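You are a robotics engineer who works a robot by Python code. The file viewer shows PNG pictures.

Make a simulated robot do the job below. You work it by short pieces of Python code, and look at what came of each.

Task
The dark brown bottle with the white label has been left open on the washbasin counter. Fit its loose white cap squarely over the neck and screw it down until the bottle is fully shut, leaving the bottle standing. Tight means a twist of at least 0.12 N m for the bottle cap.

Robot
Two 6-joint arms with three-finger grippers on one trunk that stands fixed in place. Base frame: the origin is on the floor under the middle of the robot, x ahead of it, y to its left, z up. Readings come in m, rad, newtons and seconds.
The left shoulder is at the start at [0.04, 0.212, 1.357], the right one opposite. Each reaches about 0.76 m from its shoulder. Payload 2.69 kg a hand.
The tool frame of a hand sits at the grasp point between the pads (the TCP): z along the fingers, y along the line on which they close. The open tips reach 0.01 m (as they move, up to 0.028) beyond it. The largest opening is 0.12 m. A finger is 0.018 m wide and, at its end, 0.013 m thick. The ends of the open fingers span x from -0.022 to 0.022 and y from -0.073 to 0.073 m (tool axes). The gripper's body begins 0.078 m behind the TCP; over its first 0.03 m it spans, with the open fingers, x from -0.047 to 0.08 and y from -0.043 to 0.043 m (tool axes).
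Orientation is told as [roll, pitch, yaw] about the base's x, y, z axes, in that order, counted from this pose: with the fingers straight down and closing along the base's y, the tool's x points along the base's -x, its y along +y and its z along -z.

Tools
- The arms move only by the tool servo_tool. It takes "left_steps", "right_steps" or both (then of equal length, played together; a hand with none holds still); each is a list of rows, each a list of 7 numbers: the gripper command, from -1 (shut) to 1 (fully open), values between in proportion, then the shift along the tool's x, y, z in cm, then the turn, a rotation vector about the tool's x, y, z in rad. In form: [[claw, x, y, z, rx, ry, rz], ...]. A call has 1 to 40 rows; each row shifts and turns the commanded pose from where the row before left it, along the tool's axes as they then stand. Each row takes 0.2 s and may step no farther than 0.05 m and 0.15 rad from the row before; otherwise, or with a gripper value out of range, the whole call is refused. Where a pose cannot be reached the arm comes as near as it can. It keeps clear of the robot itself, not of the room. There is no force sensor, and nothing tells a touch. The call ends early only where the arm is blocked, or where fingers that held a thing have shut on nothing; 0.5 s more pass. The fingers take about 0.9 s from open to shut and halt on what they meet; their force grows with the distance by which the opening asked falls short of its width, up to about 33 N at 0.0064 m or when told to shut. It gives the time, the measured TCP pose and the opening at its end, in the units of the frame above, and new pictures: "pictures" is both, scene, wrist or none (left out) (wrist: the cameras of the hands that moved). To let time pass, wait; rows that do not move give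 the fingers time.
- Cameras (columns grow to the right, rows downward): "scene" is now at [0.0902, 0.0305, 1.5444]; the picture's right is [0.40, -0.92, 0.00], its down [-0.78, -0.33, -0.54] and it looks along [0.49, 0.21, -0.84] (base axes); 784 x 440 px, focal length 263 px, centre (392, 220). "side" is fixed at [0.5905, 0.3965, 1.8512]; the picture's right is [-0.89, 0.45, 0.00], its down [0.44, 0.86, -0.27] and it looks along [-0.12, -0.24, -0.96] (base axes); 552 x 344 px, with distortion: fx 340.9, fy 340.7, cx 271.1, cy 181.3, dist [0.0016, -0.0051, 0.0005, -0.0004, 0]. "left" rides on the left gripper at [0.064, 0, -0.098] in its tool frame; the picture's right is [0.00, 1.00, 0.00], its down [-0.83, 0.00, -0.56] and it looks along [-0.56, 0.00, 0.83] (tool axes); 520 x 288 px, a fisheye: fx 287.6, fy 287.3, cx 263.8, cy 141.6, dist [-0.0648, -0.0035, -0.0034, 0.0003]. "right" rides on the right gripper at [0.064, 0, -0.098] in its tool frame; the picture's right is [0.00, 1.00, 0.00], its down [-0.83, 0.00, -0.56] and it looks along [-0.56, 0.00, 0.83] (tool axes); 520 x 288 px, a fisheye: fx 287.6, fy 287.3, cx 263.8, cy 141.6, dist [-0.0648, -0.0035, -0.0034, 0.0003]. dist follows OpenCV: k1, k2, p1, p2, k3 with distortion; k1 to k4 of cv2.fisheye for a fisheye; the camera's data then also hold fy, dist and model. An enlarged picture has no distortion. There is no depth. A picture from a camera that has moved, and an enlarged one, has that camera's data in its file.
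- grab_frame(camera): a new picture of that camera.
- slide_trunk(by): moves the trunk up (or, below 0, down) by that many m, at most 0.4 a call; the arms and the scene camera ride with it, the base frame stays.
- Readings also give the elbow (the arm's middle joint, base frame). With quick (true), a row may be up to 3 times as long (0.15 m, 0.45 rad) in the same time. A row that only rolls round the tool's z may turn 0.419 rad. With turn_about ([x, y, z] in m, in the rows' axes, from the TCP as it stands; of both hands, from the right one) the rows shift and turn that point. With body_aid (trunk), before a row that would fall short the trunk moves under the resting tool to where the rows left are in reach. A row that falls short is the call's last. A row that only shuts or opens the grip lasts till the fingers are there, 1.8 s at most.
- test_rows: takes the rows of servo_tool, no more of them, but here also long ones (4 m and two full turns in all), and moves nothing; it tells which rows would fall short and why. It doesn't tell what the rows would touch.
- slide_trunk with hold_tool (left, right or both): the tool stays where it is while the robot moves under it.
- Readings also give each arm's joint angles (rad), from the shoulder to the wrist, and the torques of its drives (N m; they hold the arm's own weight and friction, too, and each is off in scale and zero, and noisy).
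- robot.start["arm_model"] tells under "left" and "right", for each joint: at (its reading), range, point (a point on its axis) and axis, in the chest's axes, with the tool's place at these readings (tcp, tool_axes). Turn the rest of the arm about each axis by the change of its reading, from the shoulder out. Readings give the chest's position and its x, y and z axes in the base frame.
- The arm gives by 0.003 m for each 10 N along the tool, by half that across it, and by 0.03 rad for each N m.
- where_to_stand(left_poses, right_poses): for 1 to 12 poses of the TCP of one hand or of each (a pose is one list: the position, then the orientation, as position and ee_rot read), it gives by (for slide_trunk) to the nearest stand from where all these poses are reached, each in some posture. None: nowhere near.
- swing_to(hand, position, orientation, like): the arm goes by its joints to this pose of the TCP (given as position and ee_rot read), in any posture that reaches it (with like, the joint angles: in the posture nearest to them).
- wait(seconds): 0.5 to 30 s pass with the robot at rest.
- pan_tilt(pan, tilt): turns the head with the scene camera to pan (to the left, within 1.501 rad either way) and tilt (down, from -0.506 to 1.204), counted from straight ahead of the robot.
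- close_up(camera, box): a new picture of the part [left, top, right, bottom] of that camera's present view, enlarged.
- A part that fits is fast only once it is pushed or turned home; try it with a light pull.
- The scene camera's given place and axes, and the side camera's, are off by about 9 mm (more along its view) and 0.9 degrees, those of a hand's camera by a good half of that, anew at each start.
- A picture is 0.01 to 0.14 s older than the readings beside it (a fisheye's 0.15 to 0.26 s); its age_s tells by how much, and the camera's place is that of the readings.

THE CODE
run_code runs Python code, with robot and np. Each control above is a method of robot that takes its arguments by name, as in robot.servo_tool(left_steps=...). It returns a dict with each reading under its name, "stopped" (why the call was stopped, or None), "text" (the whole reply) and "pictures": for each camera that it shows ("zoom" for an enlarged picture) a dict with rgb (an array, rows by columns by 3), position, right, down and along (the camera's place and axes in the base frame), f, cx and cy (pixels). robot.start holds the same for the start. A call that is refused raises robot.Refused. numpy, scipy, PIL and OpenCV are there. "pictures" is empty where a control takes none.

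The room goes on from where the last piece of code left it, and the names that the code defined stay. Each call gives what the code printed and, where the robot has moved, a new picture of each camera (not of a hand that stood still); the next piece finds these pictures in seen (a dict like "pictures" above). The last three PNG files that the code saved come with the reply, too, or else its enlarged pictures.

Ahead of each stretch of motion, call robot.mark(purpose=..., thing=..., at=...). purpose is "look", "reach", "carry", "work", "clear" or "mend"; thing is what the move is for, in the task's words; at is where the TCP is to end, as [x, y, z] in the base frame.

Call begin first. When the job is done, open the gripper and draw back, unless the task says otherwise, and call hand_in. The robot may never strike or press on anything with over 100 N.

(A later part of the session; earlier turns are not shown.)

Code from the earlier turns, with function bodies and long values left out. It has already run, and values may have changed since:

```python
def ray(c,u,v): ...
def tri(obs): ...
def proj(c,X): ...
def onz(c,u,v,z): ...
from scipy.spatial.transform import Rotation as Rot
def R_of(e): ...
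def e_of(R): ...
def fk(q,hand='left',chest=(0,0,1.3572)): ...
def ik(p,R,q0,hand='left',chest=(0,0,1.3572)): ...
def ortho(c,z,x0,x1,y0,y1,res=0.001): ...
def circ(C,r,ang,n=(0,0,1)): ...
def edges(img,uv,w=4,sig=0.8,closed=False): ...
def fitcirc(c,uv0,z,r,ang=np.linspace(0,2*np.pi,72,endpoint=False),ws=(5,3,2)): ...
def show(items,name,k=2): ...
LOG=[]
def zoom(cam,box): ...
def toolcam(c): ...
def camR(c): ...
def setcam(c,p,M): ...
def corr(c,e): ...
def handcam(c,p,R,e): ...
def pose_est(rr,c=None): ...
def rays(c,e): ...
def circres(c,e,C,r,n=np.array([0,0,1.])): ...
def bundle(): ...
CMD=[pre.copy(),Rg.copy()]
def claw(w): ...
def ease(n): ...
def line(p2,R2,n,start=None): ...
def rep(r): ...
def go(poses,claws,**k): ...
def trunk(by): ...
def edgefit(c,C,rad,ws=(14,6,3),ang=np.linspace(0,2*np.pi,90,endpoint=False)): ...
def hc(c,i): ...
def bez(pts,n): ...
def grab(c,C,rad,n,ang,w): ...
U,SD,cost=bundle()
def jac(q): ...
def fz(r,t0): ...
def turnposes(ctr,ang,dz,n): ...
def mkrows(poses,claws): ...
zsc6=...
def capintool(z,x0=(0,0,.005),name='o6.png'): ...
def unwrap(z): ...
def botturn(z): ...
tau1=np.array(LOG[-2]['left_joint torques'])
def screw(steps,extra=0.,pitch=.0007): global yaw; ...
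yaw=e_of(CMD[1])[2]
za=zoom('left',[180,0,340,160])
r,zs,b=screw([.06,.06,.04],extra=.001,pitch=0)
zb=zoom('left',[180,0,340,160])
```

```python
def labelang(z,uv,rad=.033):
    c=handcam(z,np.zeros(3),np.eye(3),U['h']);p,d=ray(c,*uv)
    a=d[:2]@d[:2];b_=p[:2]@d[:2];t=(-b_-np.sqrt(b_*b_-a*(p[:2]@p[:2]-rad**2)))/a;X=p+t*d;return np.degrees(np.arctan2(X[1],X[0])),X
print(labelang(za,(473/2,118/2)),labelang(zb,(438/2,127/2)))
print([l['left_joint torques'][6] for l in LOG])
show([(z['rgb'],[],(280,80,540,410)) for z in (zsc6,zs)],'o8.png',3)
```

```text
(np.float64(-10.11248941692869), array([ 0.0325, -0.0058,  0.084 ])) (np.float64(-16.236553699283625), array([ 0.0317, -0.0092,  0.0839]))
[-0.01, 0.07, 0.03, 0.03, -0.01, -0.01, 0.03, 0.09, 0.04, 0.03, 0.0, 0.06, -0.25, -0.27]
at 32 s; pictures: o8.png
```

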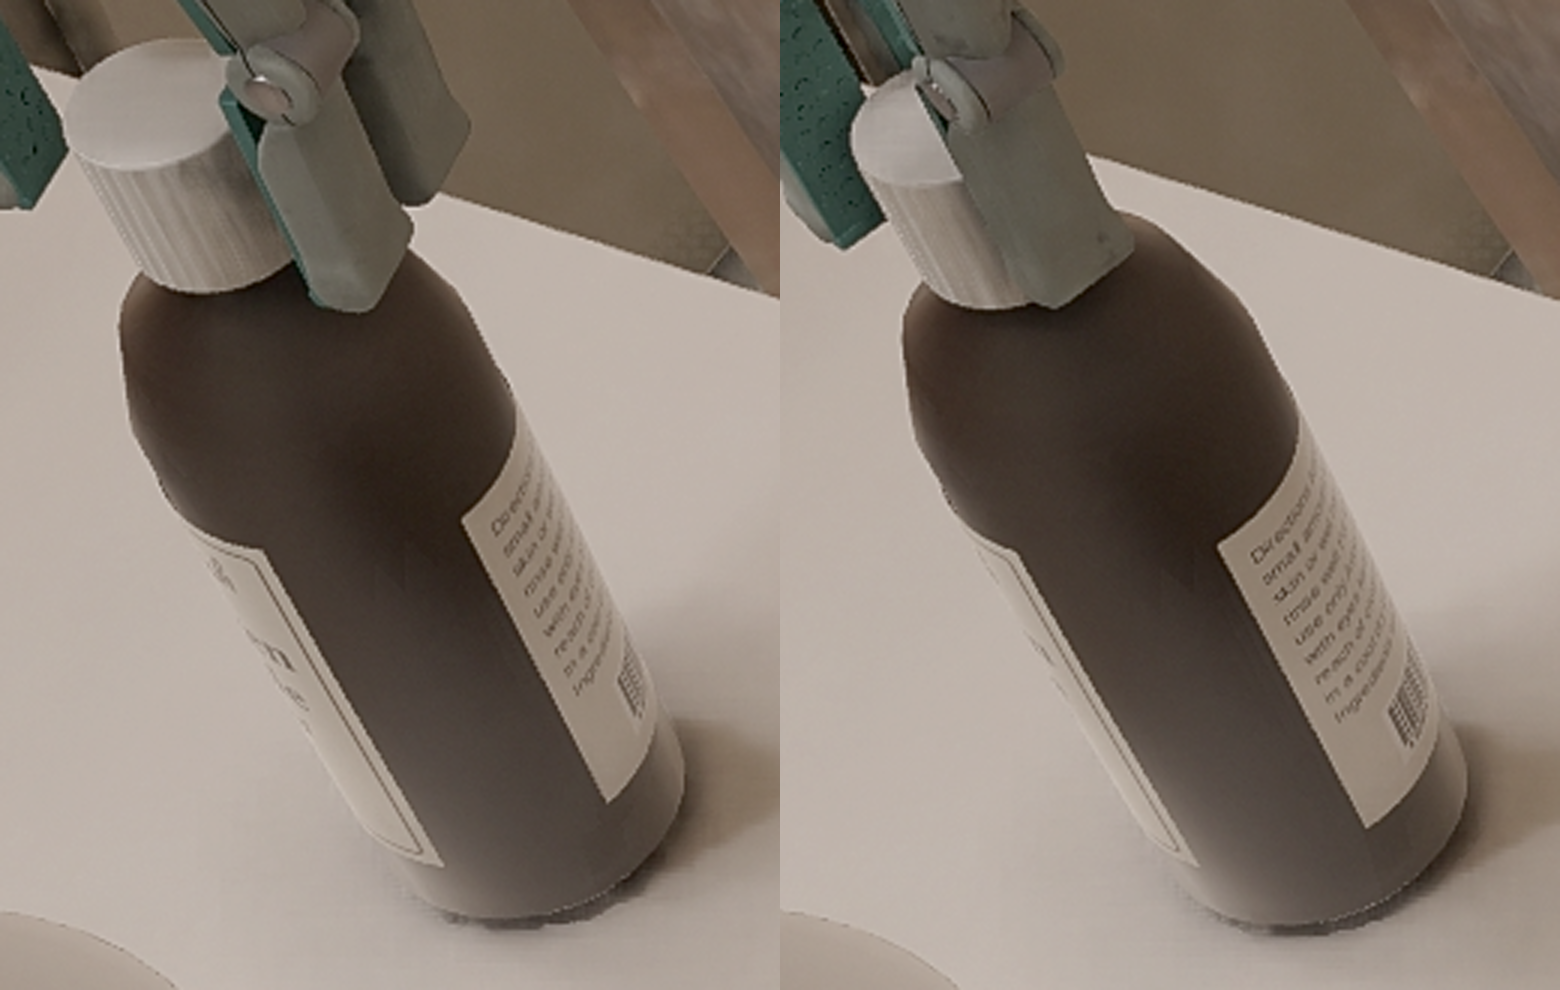

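```python
r,zs,b=screw([0,.05,.06,.04],extra=.003,pitch=0)
zc=zoom('left',[180,0,340,160])
show([(zb['rgb'],[],(100,0,440,340)),(zc['rgb'],[],(100,0,440,340))],'o9.png',2)
print('done')
```

```text
t 32.8 stopped None pos [0.4513, 0.5184, 0.9847] rot [0.001, -0.004, -0.4] w 0.032 chest [-0.0022, -0.0031, 1.2777]
  err mm [-1.6   -1.6    7.635] rot [-0.0007 -0.0041  0.01  ]
  q [1.018, 0.672, 0.0, 0.672, 0.344, -1.78, -0.922] tau [6.32, 2.17, 0.24, 0.07, 0.0, -0.06, -0.35]
  total deg 289.91664433619655 F 24.02839306807566 bottle turn -20.5
done
at 33 s; pictures: scene, left, side, o9.png
```

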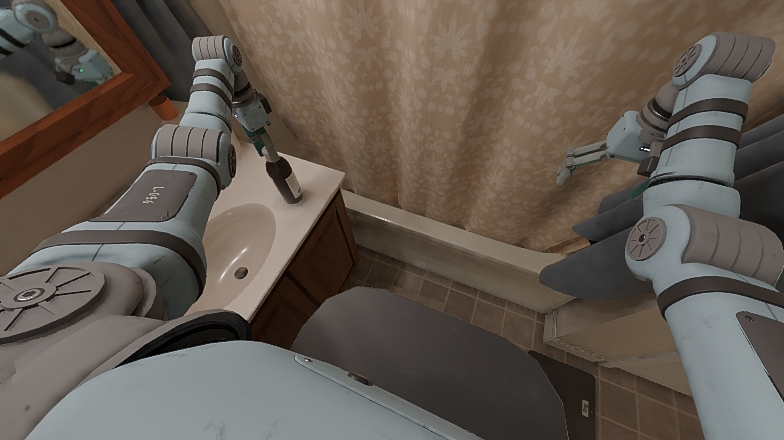

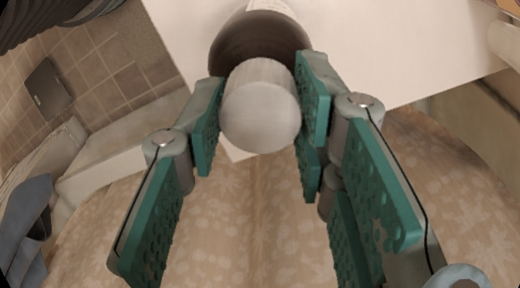

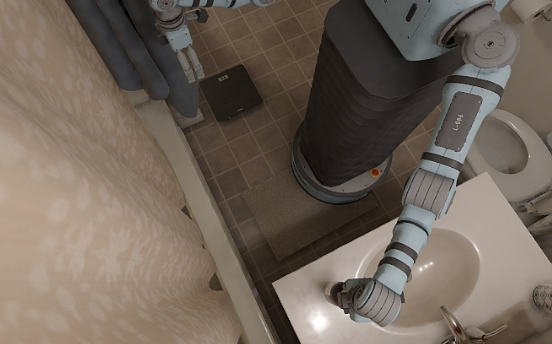

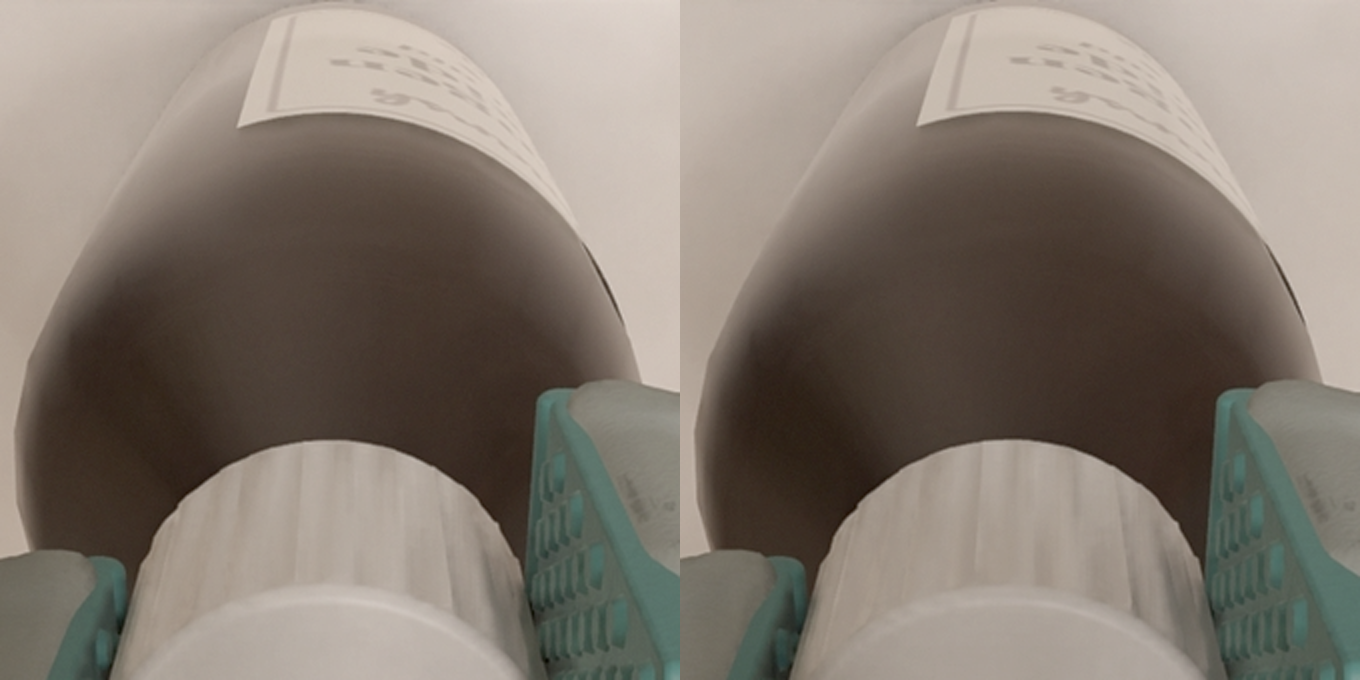

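```python
R=CMD[1].copy();p=CMD[0]+[0,0,.008]
ps=[(CMD[0]+[0,0,.004],R),(p,R),(p,R)];cl=[-1,-1,claw(.07)]
end=np.array([0.395,0.475,1.06]);Re=Rot.from_rotvec(0.3*np.array([np.sin(.66),-np.cos(.66),0])).as_matrix()@R
pp=bez([p,p+[0,0,.06],np.r_[p[:2],end[2]],end],8)
ps+=[(a,b_[1]) for a,b_ in zip(pp,line(end,Re,8))];cl+=[1]*8
t=robot.test_rows(left_steps=mkrows(ps,cl));print(t['text'])
if 'every row is in reach' in t['text']:
    robot.mark(purpose='clear',thing='white cap',at=end.tolist())
    r=go(ps,cl)
    zf=zoom('scene',[220,125,340,215]);zfs=zoom('side',[300,265,392,325]);zfl=zoom('left',[200,20,440,230])
```

```text
every row is in reach
t 35.8 stopped None pos [0.3951, 0.4769, 1.0586] rot [0.271, -0.145, -0.427] w 0.1194 chest [0.0001, 0.0013, 1.2768]
  err mm [ 0.1  1.9 -1.4] rot [ 0.0043 -0.0049  0.0029]
  q [0.469, 1.002, 0.0, 1.803, 0.864, -1.948, -0.293] tau [10.26, 10.98, 0.29, 2.93, -0.26, 0.23, -0.06]
at 36 s; pictures: scene, left, side, 086_zoom.png, 087_zoom.png, 088_zoom.png
```

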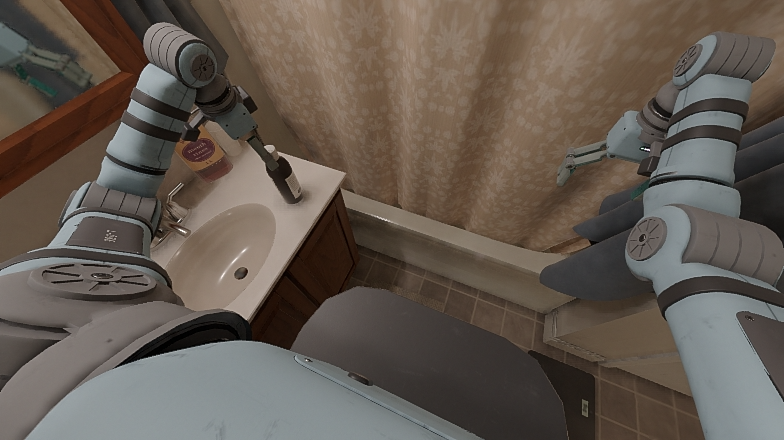

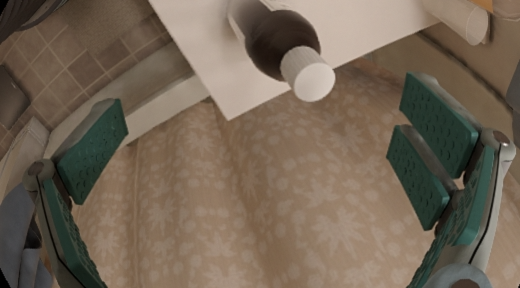

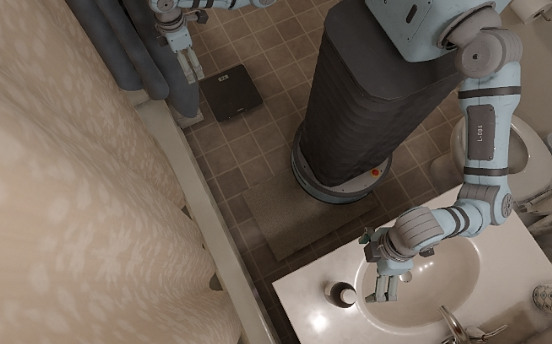

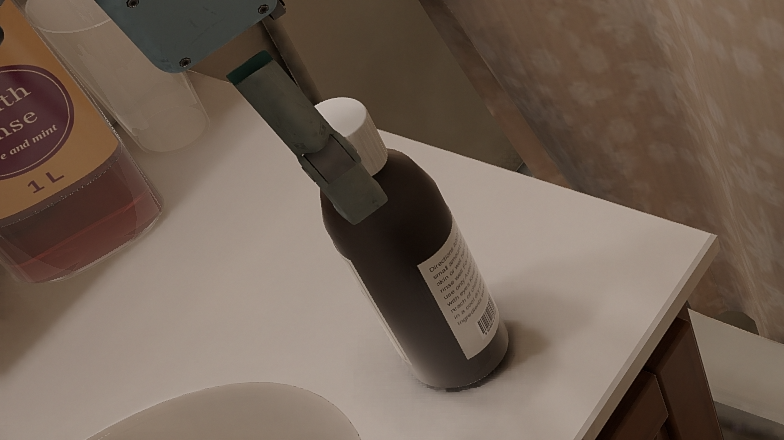

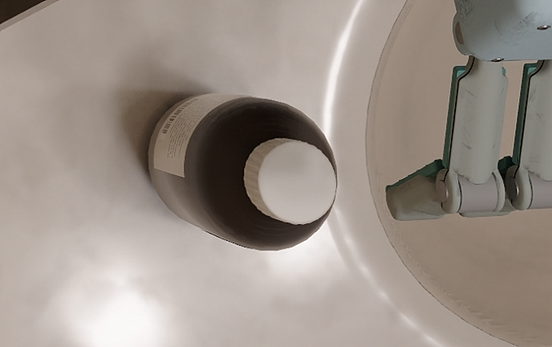

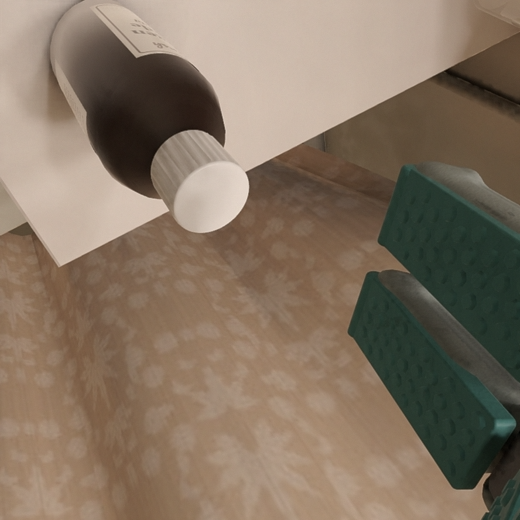

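Request:
hand_in()

```text
Handed in.
```

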